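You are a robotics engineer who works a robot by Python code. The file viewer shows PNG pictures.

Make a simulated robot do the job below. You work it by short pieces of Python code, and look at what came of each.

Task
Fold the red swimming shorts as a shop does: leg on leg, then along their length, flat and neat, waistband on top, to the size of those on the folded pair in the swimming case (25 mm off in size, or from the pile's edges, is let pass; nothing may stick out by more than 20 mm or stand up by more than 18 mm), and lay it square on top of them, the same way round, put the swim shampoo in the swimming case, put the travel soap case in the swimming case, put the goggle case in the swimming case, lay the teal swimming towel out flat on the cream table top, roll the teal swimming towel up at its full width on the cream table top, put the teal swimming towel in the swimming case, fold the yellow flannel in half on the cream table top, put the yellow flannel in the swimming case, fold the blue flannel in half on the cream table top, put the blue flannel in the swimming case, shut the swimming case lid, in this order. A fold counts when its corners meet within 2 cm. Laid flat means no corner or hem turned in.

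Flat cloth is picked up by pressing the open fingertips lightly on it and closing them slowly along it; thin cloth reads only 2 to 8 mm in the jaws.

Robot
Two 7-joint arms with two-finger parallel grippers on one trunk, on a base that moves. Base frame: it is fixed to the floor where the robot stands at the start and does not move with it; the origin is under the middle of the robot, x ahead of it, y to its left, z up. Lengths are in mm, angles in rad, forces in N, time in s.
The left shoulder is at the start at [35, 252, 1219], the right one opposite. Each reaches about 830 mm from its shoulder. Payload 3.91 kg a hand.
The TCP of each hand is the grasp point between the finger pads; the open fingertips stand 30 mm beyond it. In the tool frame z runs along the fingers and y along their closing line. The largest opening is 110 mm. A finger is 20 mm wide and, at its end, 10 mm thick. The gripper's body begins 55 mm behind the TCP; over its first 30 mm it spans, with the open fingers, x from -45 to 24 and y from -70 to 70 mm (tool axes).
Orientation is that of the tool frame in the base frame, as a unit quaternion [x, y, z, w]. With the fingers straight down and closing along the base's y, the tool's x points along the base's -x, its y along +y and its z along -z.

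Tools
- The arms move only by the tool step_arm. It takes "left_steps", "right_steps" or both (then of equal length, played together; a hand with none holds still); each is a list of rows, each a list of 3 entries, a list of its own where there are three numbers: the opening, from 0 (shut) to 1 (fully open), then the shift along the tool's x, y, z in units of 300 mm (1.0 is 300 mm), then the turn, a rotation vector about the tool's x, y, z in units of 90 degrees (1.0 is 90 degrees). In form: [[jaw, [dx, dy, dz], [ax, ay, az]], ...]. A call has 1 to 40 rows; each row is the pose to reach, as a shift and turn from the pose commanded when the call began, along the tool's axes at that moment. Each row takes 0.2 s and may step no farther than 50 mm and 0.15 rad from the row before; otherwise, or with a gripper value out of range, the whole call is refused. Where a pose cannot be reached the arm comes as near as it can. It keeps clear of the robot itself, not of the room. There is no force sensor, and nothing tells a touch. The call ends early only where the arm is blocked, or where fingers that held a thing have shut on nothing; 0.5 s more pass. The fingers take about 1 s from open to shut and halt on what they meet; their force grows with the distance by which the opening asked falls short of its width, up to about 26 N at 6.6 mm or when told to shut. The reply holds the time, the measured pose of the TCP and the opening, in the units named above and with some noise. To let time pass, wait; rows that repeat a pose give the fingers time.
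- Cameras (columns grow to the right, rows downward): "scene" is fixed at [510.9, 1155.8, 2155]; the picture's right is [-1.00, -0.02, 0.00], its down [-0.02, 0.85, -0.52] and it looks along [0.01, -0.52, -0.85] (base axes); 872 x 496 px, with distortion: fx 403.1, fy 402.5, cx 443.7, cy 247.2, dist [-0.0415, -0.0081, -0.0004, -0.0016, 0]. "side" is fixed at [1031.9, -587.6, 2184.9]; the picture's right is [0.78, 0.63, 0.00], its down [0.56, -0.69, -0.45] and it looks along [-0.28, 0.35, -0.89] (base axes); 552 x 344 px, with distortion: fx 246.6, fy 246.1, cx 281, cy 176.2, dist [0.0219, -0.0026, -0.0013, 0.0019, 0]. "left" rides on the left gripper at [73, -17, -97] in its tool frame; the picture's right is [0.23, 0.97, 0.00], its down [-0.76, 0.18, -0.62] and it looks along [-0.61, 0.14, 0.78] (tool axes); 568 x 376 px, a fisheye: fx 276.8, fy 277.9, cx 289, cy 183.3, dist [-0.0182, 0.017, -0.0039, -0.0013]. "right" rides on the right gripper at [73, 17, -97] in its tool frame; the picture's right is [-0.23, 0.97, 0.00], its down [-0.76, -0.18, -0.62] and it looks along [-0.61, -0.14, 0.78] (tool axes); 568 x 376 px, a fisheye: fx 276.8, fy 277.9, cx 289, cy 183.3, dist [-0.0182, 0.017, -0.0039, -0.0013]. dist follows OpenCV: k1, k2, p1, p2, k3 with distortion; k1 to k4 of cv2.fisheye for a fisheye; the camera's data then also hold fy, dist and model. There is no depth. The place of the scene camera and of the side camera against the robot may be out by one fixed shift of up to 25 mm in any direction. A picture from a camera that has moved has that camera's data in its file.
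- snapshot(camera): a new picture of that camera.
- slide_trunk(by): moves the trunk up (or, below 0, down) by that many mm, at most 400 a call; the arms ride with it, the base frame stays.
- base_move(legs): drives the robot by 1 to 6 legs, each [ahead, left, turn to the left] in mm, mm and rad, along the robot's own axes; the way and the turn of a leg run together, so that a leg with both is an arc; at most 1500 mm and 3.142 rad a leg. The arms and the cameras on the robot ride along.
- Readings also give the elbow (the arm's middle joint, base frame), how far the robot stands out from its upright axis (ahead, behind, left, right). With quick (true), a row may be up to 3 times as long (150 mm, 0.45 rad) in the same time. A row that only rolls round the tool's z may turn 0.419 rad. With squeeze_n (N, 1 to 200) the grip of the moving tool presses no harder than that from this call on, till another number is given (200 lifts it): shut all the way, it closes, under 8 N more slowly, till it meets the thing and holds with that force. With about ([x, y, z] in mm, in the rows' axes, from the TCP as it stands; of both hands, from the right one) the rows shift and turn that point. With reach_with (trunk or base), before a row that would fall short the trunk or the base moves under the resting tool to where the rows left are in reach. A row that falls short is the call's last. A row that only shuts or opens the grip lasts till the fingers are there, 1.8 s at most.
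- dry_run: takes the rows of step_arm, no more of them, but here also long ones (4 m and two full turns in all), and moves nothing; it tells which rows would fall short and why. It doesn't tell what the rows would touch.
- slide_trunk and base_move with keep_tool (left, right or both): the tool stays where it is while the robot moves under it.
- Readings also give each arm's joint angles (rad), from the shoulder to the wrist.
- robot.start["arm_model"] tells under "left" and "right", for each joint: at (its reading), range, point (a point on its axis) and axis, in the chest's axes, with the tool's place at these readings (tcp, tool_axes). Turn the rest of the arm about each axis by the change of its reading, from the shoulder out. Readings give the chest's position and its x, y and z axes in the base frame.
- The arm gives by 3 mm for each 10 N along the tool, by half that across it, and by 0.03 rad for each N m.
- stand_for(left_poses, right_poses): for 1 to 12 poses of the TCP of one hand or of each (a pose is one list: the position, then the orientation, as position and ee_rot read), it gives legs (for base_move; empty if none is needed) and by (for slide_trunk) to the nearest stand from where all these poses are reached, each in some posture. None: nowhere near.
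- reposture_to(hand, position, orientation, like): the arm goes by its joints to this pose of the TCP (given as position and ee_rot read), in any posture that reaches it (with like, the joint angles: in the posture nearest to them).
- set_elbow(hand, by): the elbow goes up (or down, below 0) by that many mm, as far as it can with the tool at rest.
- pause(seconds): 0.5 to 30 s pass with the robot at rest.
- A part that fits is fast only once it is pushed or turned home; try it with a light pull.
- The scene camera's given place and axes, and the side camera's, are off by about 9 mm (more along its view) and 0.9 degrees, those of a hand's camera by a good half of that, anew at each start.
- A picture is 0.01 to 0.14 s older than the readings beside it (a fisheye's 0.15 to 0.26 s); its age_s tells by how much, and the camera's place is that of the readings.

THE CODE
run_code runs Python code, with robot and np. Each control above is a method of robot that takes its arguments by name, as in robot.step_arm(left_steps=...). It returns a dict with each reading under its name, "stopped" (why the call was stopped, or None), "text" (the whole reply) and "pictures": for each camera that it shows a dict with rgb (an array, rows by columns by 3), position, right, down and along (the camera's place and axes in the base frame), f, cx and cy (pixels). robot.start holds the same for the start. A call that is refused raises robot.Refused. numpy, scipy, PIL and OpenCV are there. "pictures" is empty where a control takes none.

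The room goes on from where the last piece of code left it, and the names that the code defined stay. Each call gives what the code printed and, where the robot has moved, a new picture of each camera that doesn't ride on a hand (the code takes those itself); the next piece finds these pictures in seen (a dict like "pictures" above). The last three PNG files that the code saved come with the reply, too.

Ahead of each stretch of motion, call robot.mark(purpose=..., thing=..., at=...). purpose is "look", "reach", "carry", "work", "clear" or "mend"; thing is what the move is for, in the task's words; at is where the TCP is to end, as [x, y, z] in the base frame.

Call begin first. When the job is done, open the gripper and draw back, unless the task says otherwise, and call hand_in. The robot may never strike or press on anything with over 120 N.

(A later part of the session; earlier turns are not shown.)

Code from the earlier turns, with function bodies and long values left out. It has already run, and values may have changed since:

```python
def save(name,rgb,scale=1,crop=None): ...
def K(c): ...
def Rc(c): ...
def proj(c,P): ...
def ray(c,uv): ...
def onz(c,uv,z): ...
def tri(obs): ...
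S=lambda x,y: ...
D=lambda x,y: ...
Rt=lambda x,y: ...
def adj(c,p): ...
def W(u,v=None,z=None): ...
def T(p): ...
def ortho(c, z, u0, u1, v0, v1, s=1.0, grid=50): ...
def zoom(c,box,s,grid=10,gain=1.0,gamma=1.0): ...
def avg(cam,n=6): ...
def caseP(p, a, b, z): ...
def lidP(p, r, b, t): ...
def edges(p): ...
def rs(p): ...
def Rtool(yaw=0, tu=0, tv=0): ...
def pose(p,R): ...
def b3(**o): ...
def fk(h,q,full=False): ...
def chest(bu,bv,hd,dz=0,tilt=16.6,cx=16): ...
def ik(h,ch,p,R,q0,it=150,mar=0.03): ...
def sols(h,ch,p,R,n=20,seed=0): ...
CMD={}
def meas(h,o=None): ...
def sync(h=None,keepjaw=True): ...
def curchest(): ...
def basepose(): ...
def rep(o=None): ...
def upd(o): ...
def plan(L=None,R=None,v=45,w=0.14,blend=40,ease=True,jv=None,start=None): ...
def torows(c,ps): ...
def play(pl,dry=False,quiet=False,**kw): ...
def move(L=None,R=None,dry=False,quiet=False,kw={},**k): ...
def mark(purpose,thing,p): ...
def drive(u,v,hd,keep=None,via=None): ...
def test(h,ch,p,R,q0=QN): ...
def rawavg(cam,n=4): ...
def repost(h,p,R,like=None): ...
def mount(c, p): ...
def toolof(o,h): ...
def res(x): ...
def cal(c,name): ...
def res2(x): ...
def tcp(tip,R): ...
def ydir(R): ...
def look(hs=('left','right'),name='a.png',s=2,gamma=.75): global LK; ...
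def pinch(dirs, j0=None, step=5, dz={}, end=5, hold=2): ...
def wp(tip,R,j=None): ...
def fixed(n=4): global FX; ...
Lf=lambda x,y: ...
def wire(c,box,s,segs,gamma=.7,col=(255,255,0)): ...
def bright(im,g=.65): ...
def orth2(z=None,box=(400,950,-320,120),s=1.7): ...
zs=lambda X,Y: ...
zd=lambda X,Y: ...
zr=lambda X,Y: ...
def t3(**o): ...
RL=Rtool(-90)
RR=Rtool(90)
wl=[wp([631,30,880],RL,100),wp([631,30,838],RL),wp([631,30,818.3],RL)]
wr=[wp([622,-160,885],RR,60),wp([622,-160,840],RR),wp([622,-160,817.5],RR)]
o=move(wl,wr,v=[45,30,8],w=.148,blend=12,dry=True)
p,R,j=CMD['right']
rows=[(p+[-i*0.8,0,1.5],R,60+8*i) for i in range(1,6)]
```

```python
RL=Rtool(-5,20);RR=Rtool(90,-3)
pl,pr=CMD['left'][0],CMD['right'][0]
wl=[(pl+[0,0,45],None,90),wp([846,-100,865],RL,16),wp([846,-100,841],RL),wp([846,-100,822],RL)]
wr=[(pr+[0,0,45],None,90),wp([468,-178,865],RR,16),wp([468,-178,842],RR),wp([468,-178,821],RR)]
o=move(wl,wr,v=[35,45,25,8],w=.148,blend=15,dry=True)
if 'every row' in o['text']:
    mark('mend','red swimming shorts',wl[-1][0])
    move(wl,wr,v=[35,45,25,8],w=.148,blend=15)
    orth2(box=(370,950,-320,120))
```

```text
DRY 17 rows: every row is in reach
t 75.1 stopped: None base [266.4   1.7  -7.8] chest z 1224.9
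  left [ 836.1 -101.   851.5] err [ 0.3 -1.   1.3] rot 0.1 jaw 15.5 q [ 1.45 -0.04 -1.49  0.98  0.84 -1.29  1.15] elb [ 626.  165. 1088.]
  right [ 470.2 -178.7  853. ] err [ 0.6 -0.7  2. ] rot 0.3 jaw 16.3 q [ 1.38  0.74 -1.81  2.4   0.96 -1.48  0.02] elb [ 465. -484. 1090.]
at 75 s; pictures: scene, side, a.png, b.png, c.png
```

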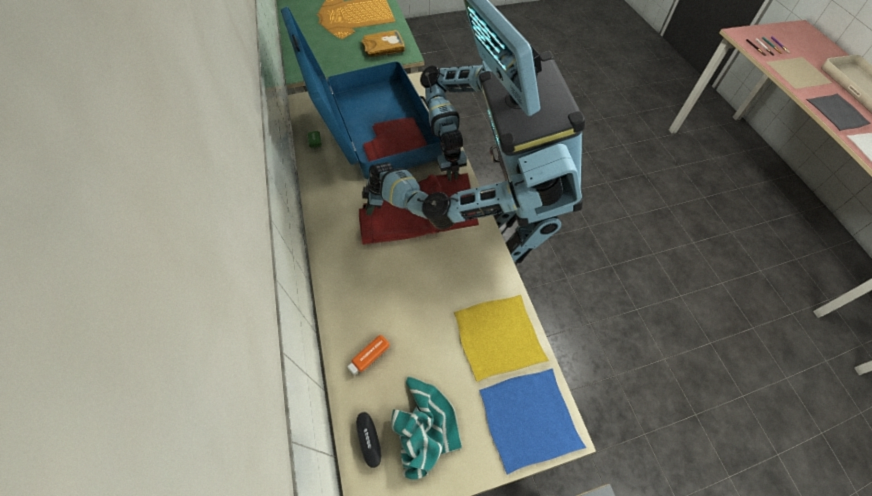

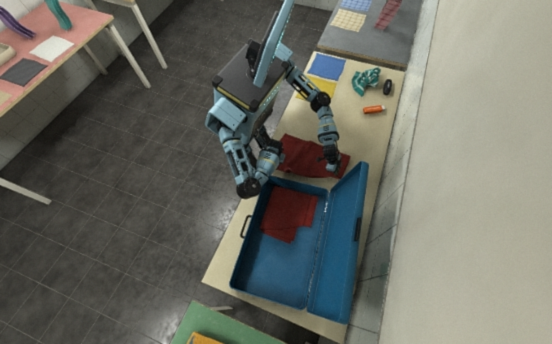

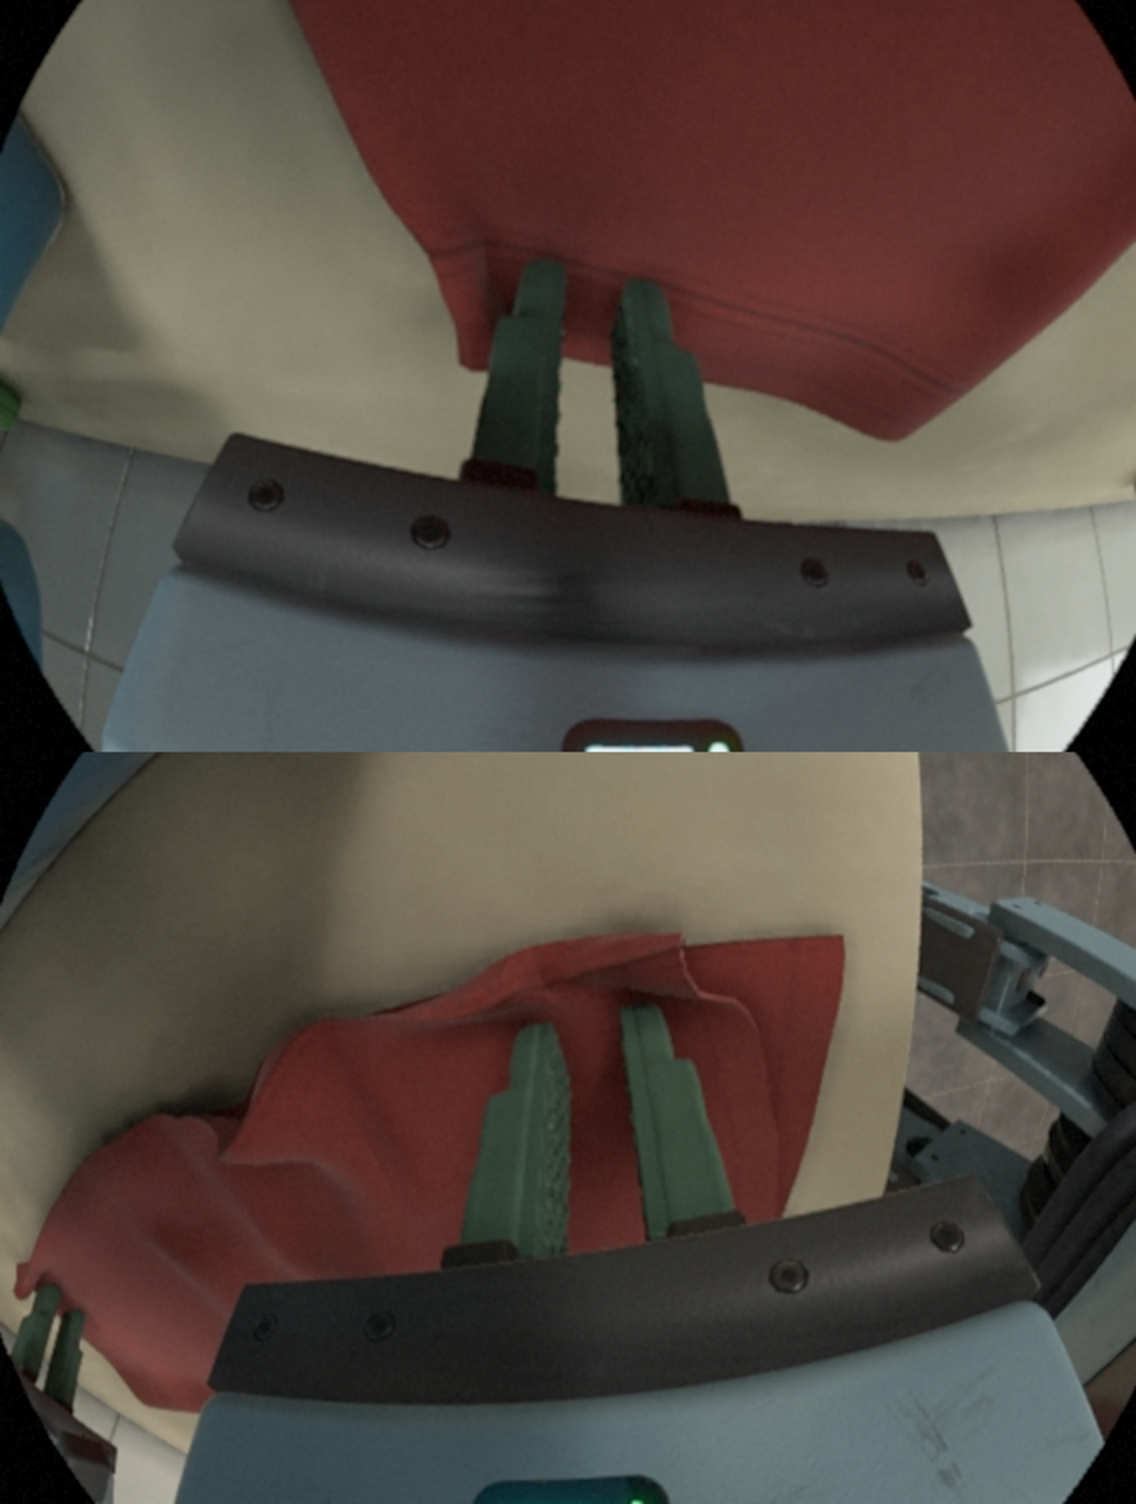

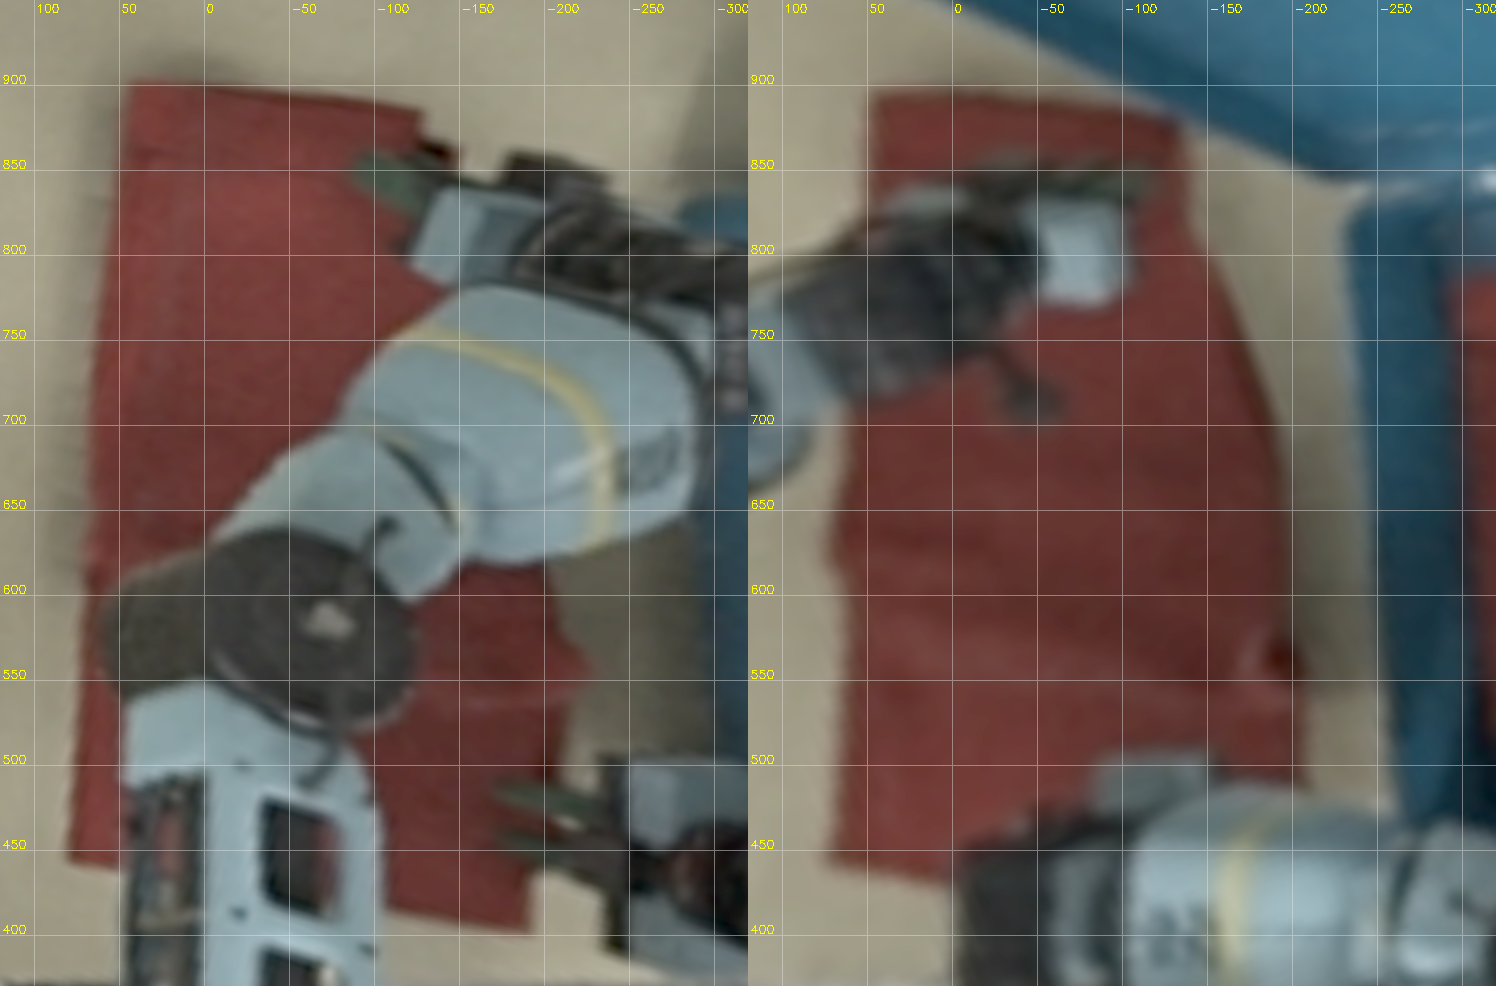

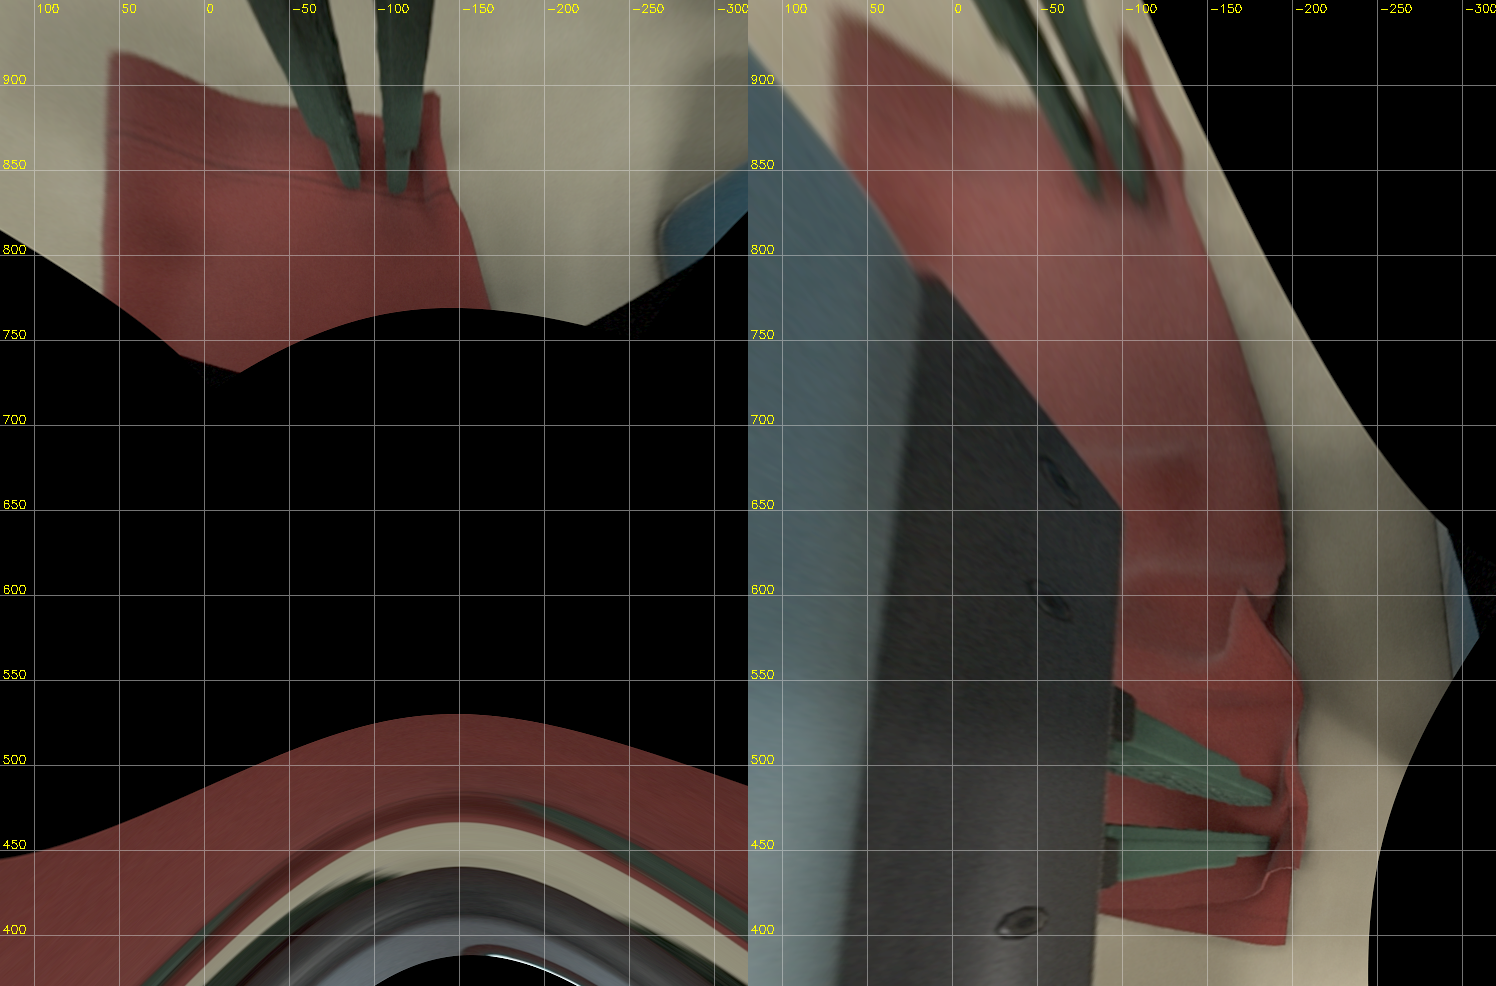

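```python
wl=[wp([873,-85,821.2],Rtool(-5,21))];wr=[wp([432,-166,821],Rtool(90,-3))]
o=move(wl,wr,v=8,dry=True)
if 'every row' in o['text']:
    mark('mend','red swimming shorts',wl[-1][0])
    move(wl,wr,v=8)
    orth2(box=(370,950,-320,120))
```

```text
DRY 6 rows: every row is in reach
t 76.7 stopped: None base [266.4   1.7  -7.8] chest z 1224.7
  left [860. -88. 851.] err [-2.2 -3.   1.8] rot 0.2 jaw 15.8 q [ 1.45 -0.04 -1.48  0.9   0.85 -1.25  1.08] elb [ 628.  166. 1091.]
  right [ 435.7 -166.8  853.3] err [ 2.1 -0.8  2.3] rot 0.7 jaw 16.1 q [ 1.32  0.71 -1.84  2.48  0.87 -1.53  0.14] elb [ 464. -474. 1072.]
at 77 s; pictures: scene, side, a.png, b.png, c.png
```

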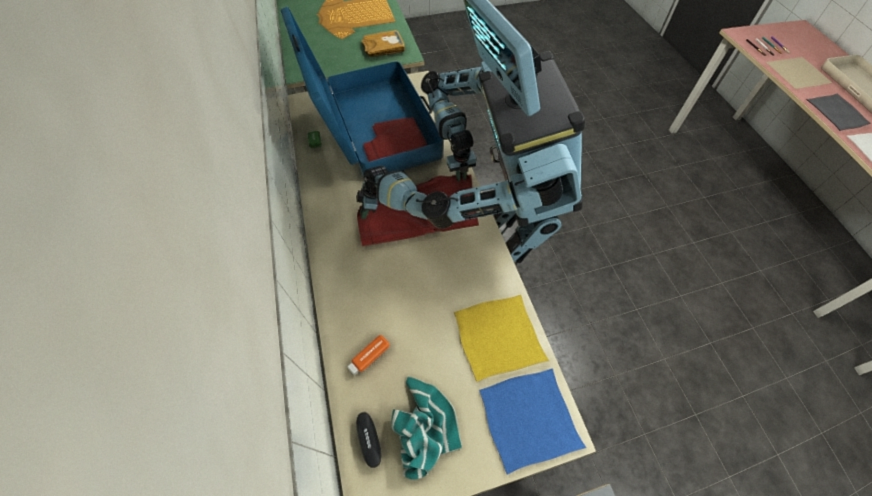

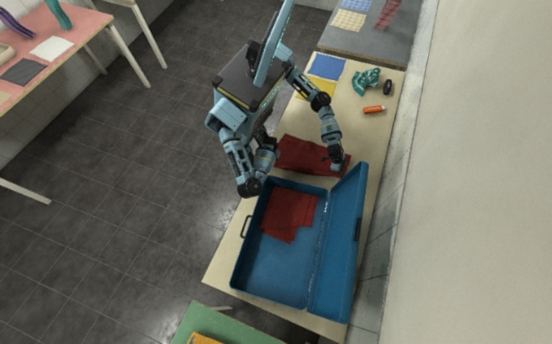

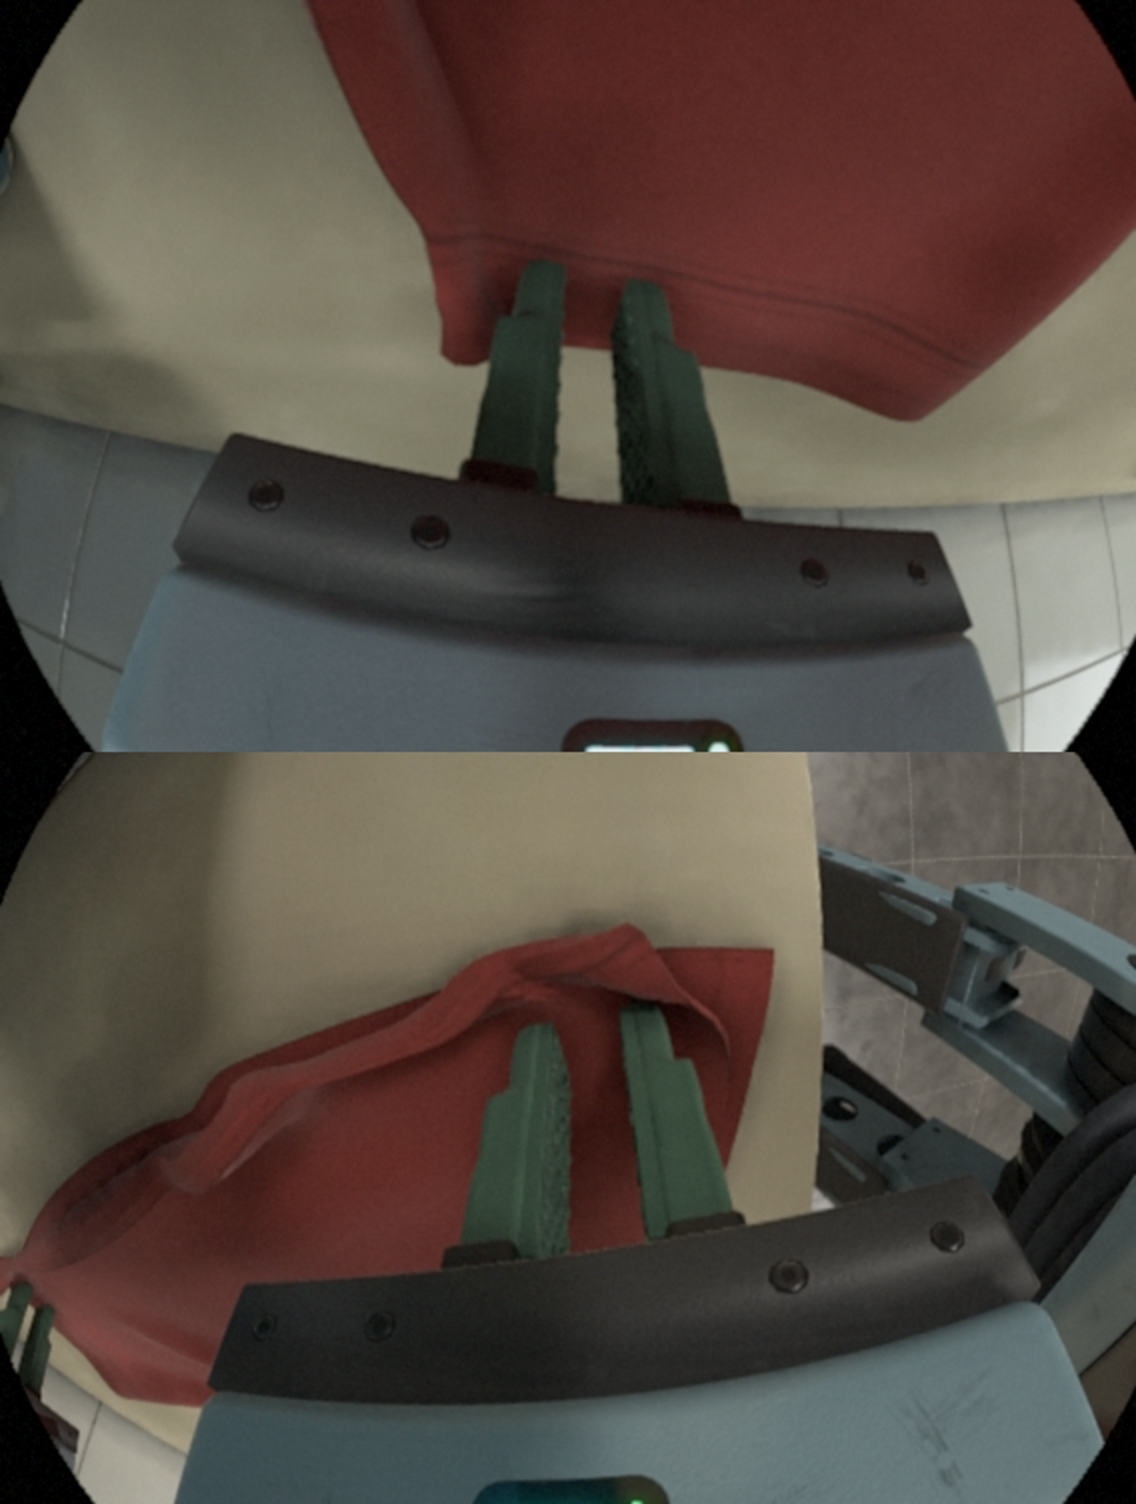

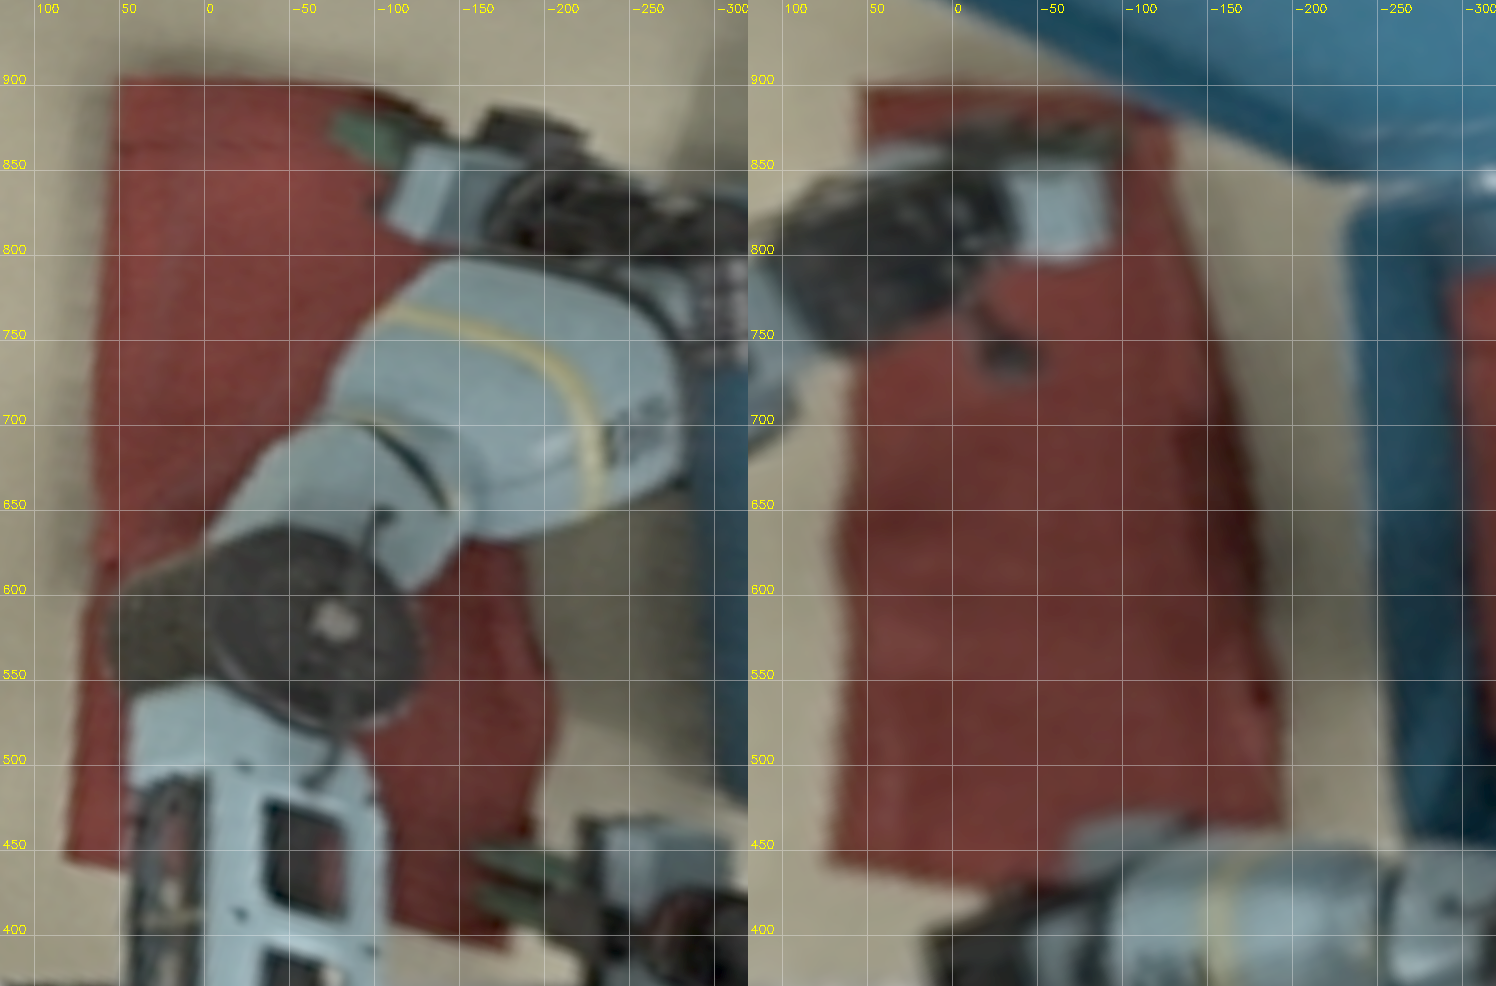

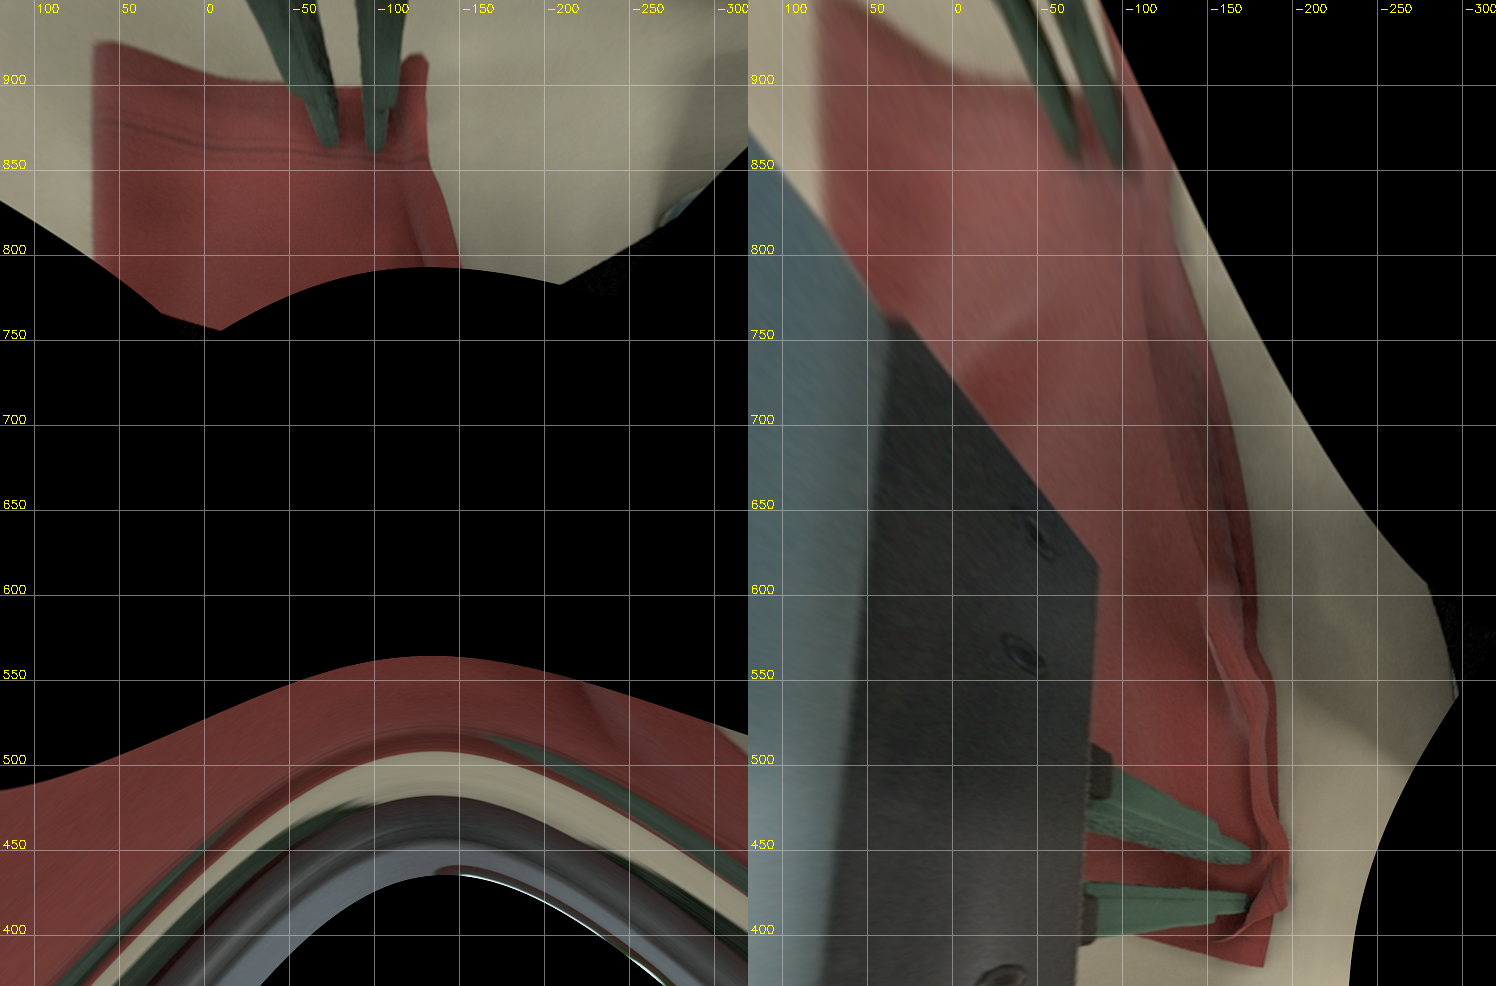

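```python
RL=Rtool(-90);RR=Rtool(90)
pl,pr=CMD['left'][0],CMD['right'][0]
wl=[(pl+[-3,0,30],None,None),wp([630,28,885],RL,100)]
wr=[(pr+[3,0,30],None,None),wp([620,-148,885],RR,100)]
o=move(wl,wr,v=[30,45],w=.148,blend=15,dry=True)
if 'every row' in o['text']:
    mark('reach','red swimming shorts',wl[-1][0])
    move(wl,wr,v=[30,45],w=.148,blend=15)
    orth2(box=(370,950,-320,120))
```

```text
DRY 13 rows: every row is in reach
t 79.8 stopped: None base [266.4   1.7  -7.8] chest z 1224.2
  left [629.7  27.8 915.6] err [-0.3 -0.2  0.6] rot 0.2 jaw 99.7 q [ 1.58  0.48 -1.63  2.04  1.26 -1.51  0.13] elb [ 641.  336. 1131.]
  right [ 620.2 -149.3  915.7] err [ 0.2 -1.3  0.7] rot 0.4 jaw 99.9 q [ 1.56  0.57 -1.59  2.04  1.26 -1.52 -0.23] elb [ 523. -442. 1130.]
at 80 s; pictures: scene, side, a.png, b.png, c.png
```

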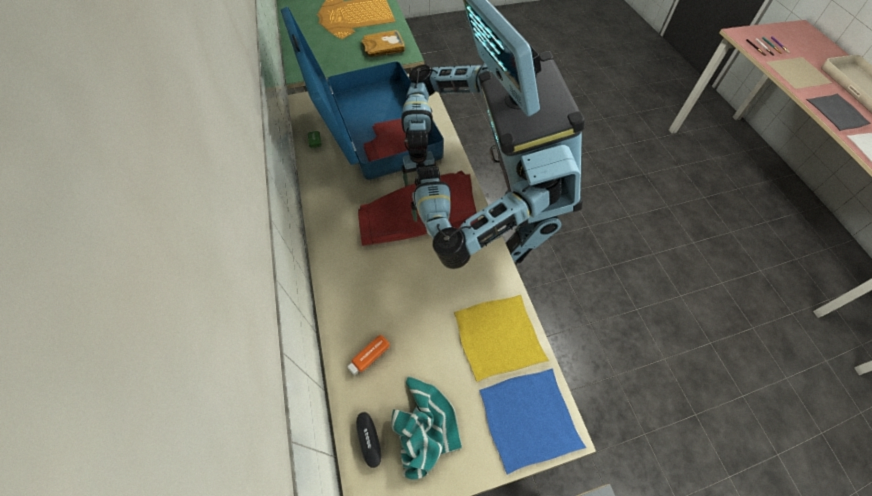

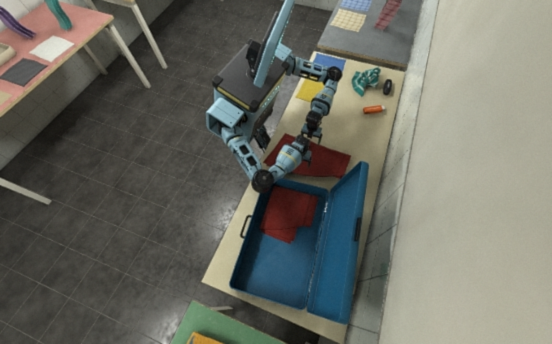

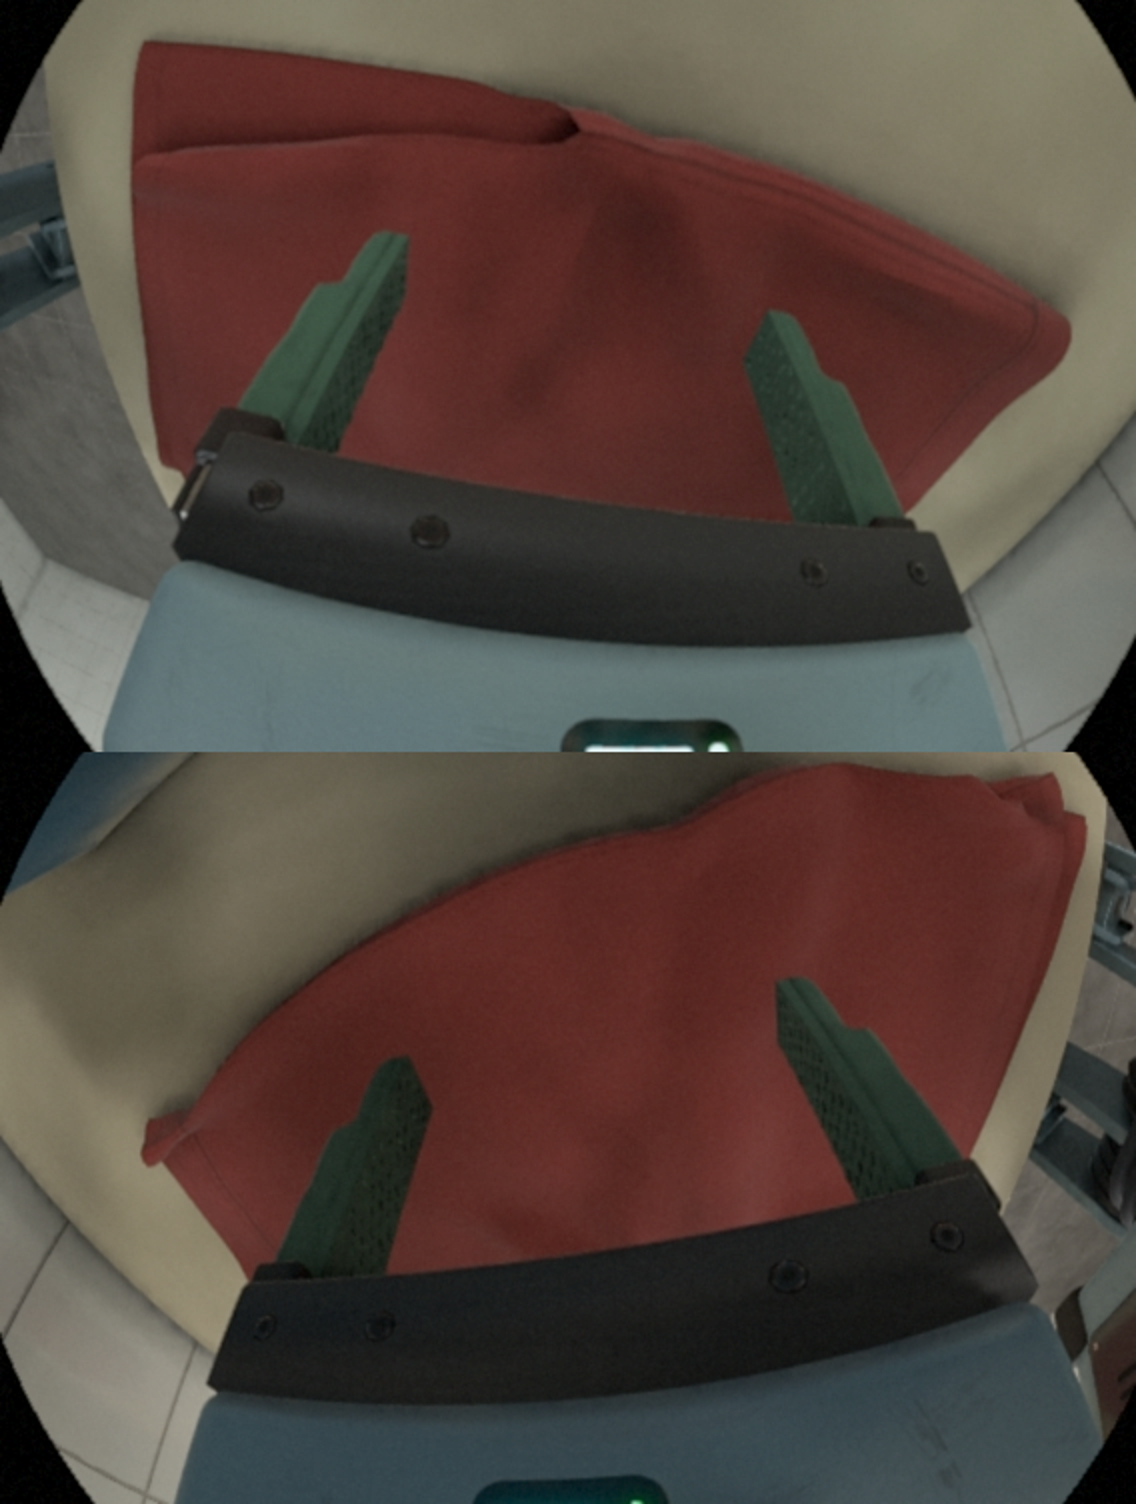

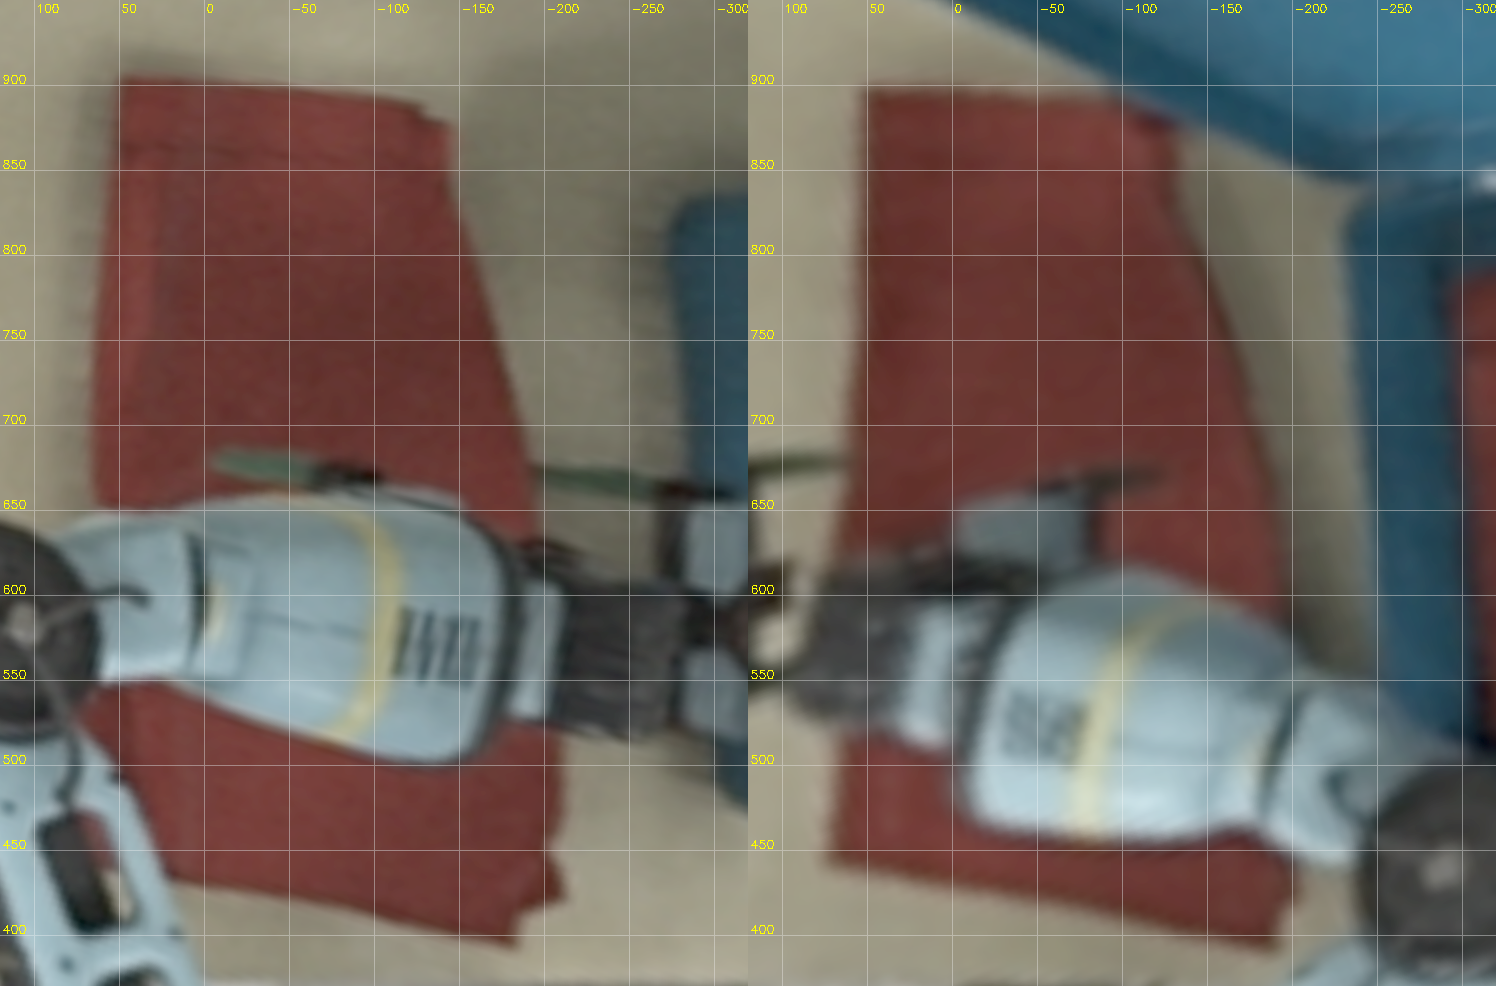

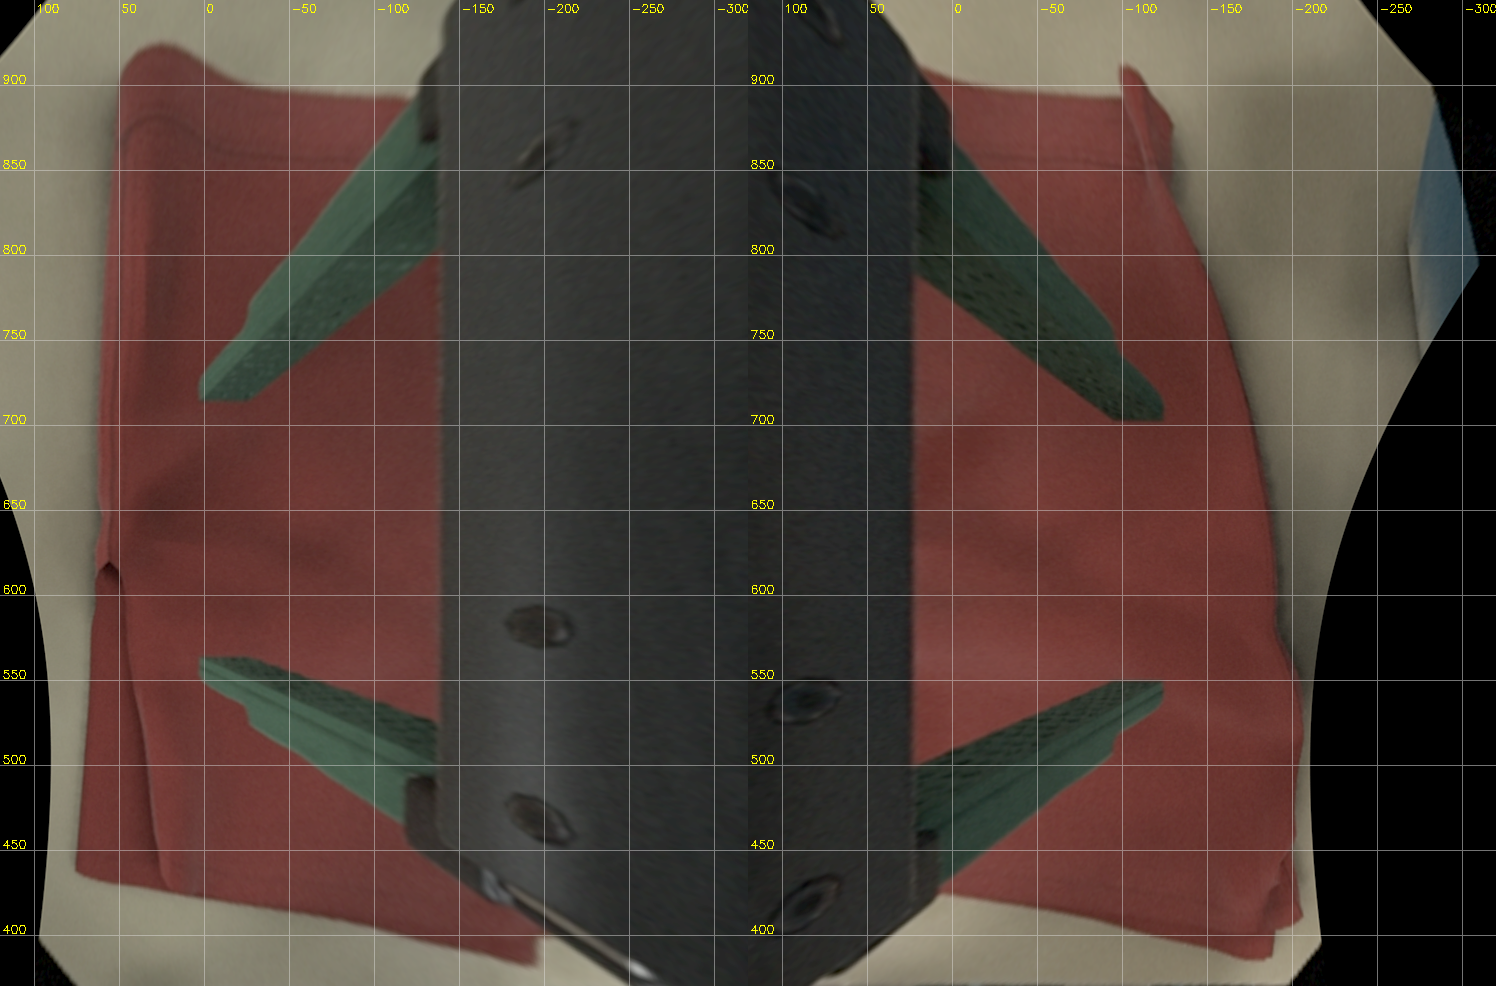

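```python
RL=Rtool(-98);RR=Rtool(82)
wl=[wp([629,26,838],RL,100),wp([629,26,818],RL)]
wr=[wp([603,-150,838],RR,100),wp([603,-150,817],RR)]
mark('reach','red swimming shorts',wl[-1][0])
move(wl,wr,v=[30,8],blend=10)
e=[meas(h)[0][2]-CMD[h][0][2] for h in('left','right')]
if all(2.5<k<6 for k in e):
    pinch({'left':-1,'right':1},step=8,end=12)
look()
```

```text
t 81.3 stopped: None base [266.4   1.7  -7.8] chest z 1224.7
  left [629.1  25.1 852.6] err [ 0.1 -0.9  4.6] rot 0.2 jaw 99.5 q [ 1.49  0.45 -1.71  1.93  1.15 -1.42 -0.04] elb [ 633.  328. 1101.]
  right [ 603.1 -150.8  851.6] err [ 0.1 -0.8  4.6] rot 0.4 jaw 99.9 q [ 1.45  0.57 -1.67  2.    1.12 -1.43 -0.09] elb [ 510. -441. 1097.]
t 84.0 stopped: None base [266.4   1.6  -7.8] chest z 1224.5
  left [587.   29.8 853. ] err [ 1.6 -2.3  5. ] rot 0.3 jaw 8.5 q [ 1.47  0.46 -1.75  2.07  1.09 -1.44  0.09] elb [ 630.  331. 1095.]
  right [ 562.4 -144.1  853.1] err [ 3.  -0.3  6.1] rot 0.8 jaw 13.7 q [ 1.41  0.59 -1.69  2.14  1.04 -1.47  0.04] elb [ 502. -444. 1088.]
at 84 s; pictures: scene, side, a.png
```

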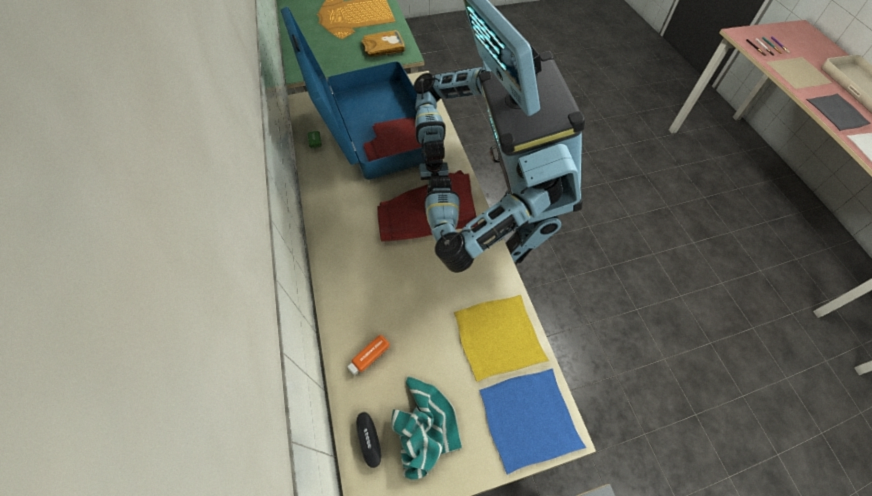

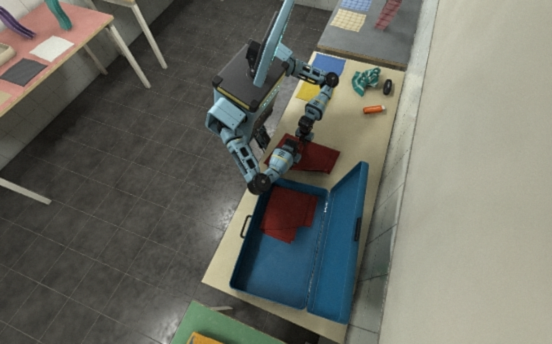

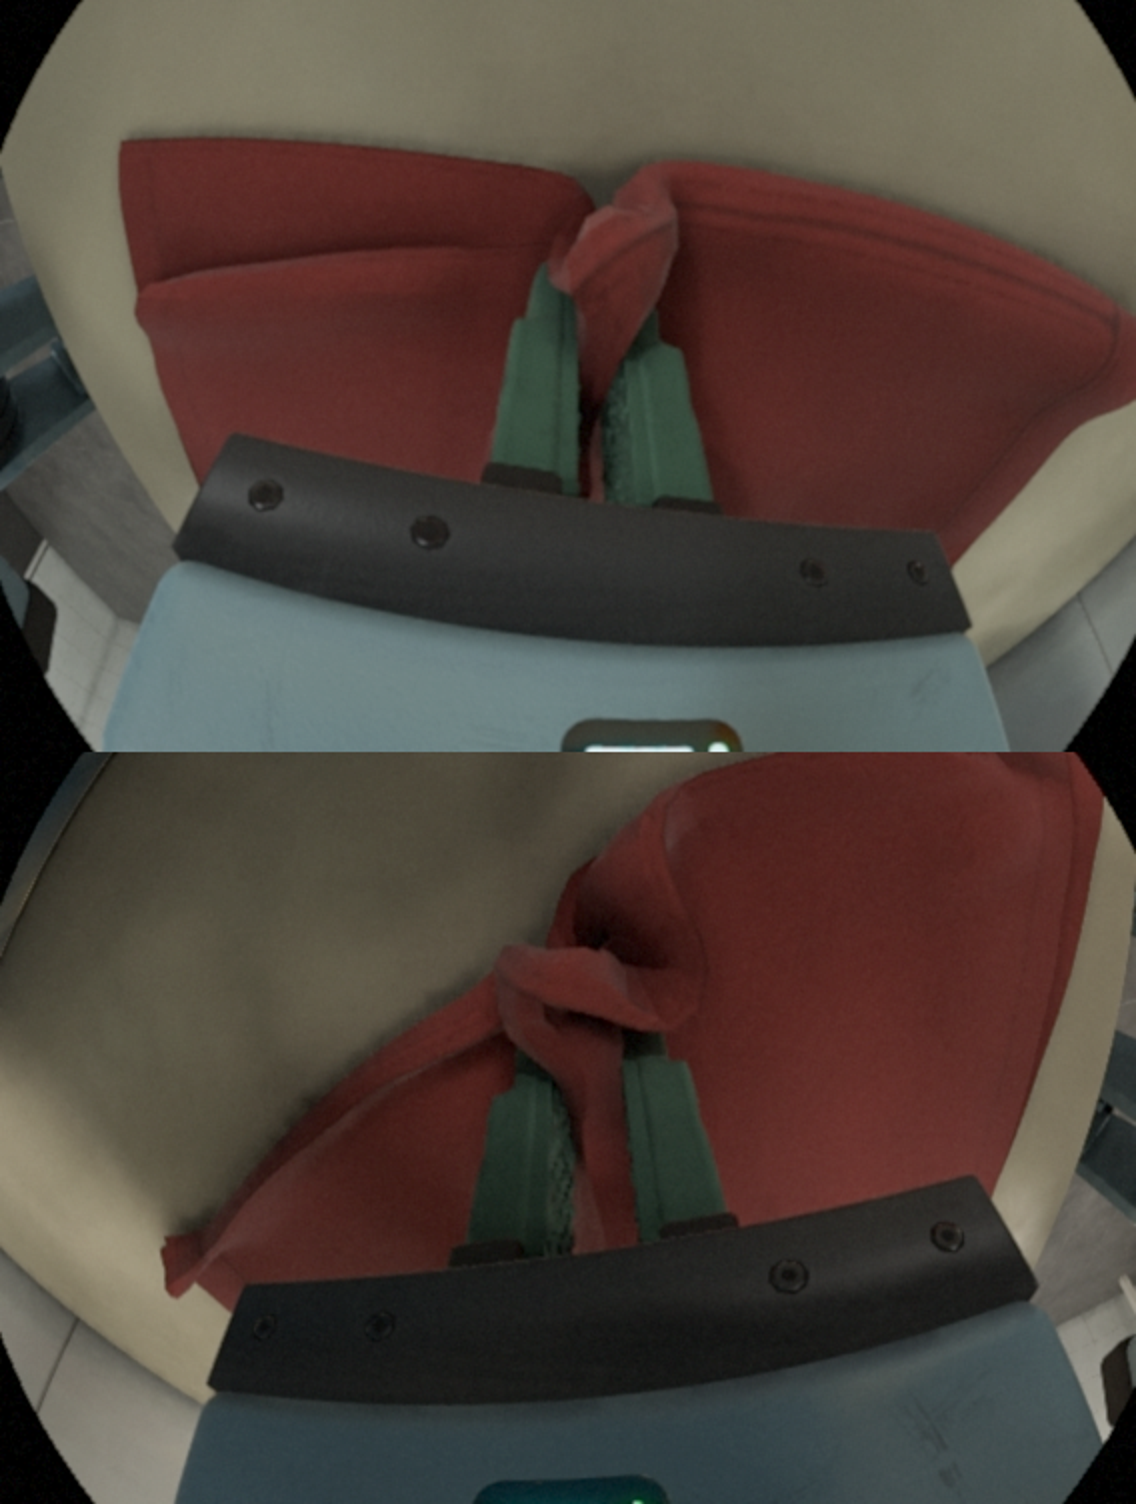

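```python
pl,pr=CMD['left'][0],CMD['right'][0]
wl=[(pl+[2,0,50],)];wr=[(pr+[4,-1,50],)]
mark('work','red swimming shorts',wl[-1][0])
move(wl,wr,v=18)
look();fixed(2)
save('b.png',zoom(FX['scene'],(340,120,520,280),6,grid=20,gamma=.65))
save('c.png',zoom(FX['side'],(255,95,385,200),8,grid=20,gamma=.65))
```

```text
t 85.4 stopped: None base [266.4   1.7  -7.8] chest z 1224.9
  left [587.9  32.  898.9] err [ 0.5 -0.1  0.9] rot 0.1 jaw 8.0 q [ 1.53  0.48 -1.68  2.14  1.19 -1.51  0.11] elb [ 637.  335. 1117.]
  right [ 563.9 -145.5  897.7] err [ 0.5 -0.6  0.7] rot 0.1 jaw 10.9 q [ 1.49  0.6  -1.64  2.2   1.16 -1.53  0.06] elb [ 511. -448. 1113.]
at 85 s; pictures: scene, side, a.png, b.png, c.png
```

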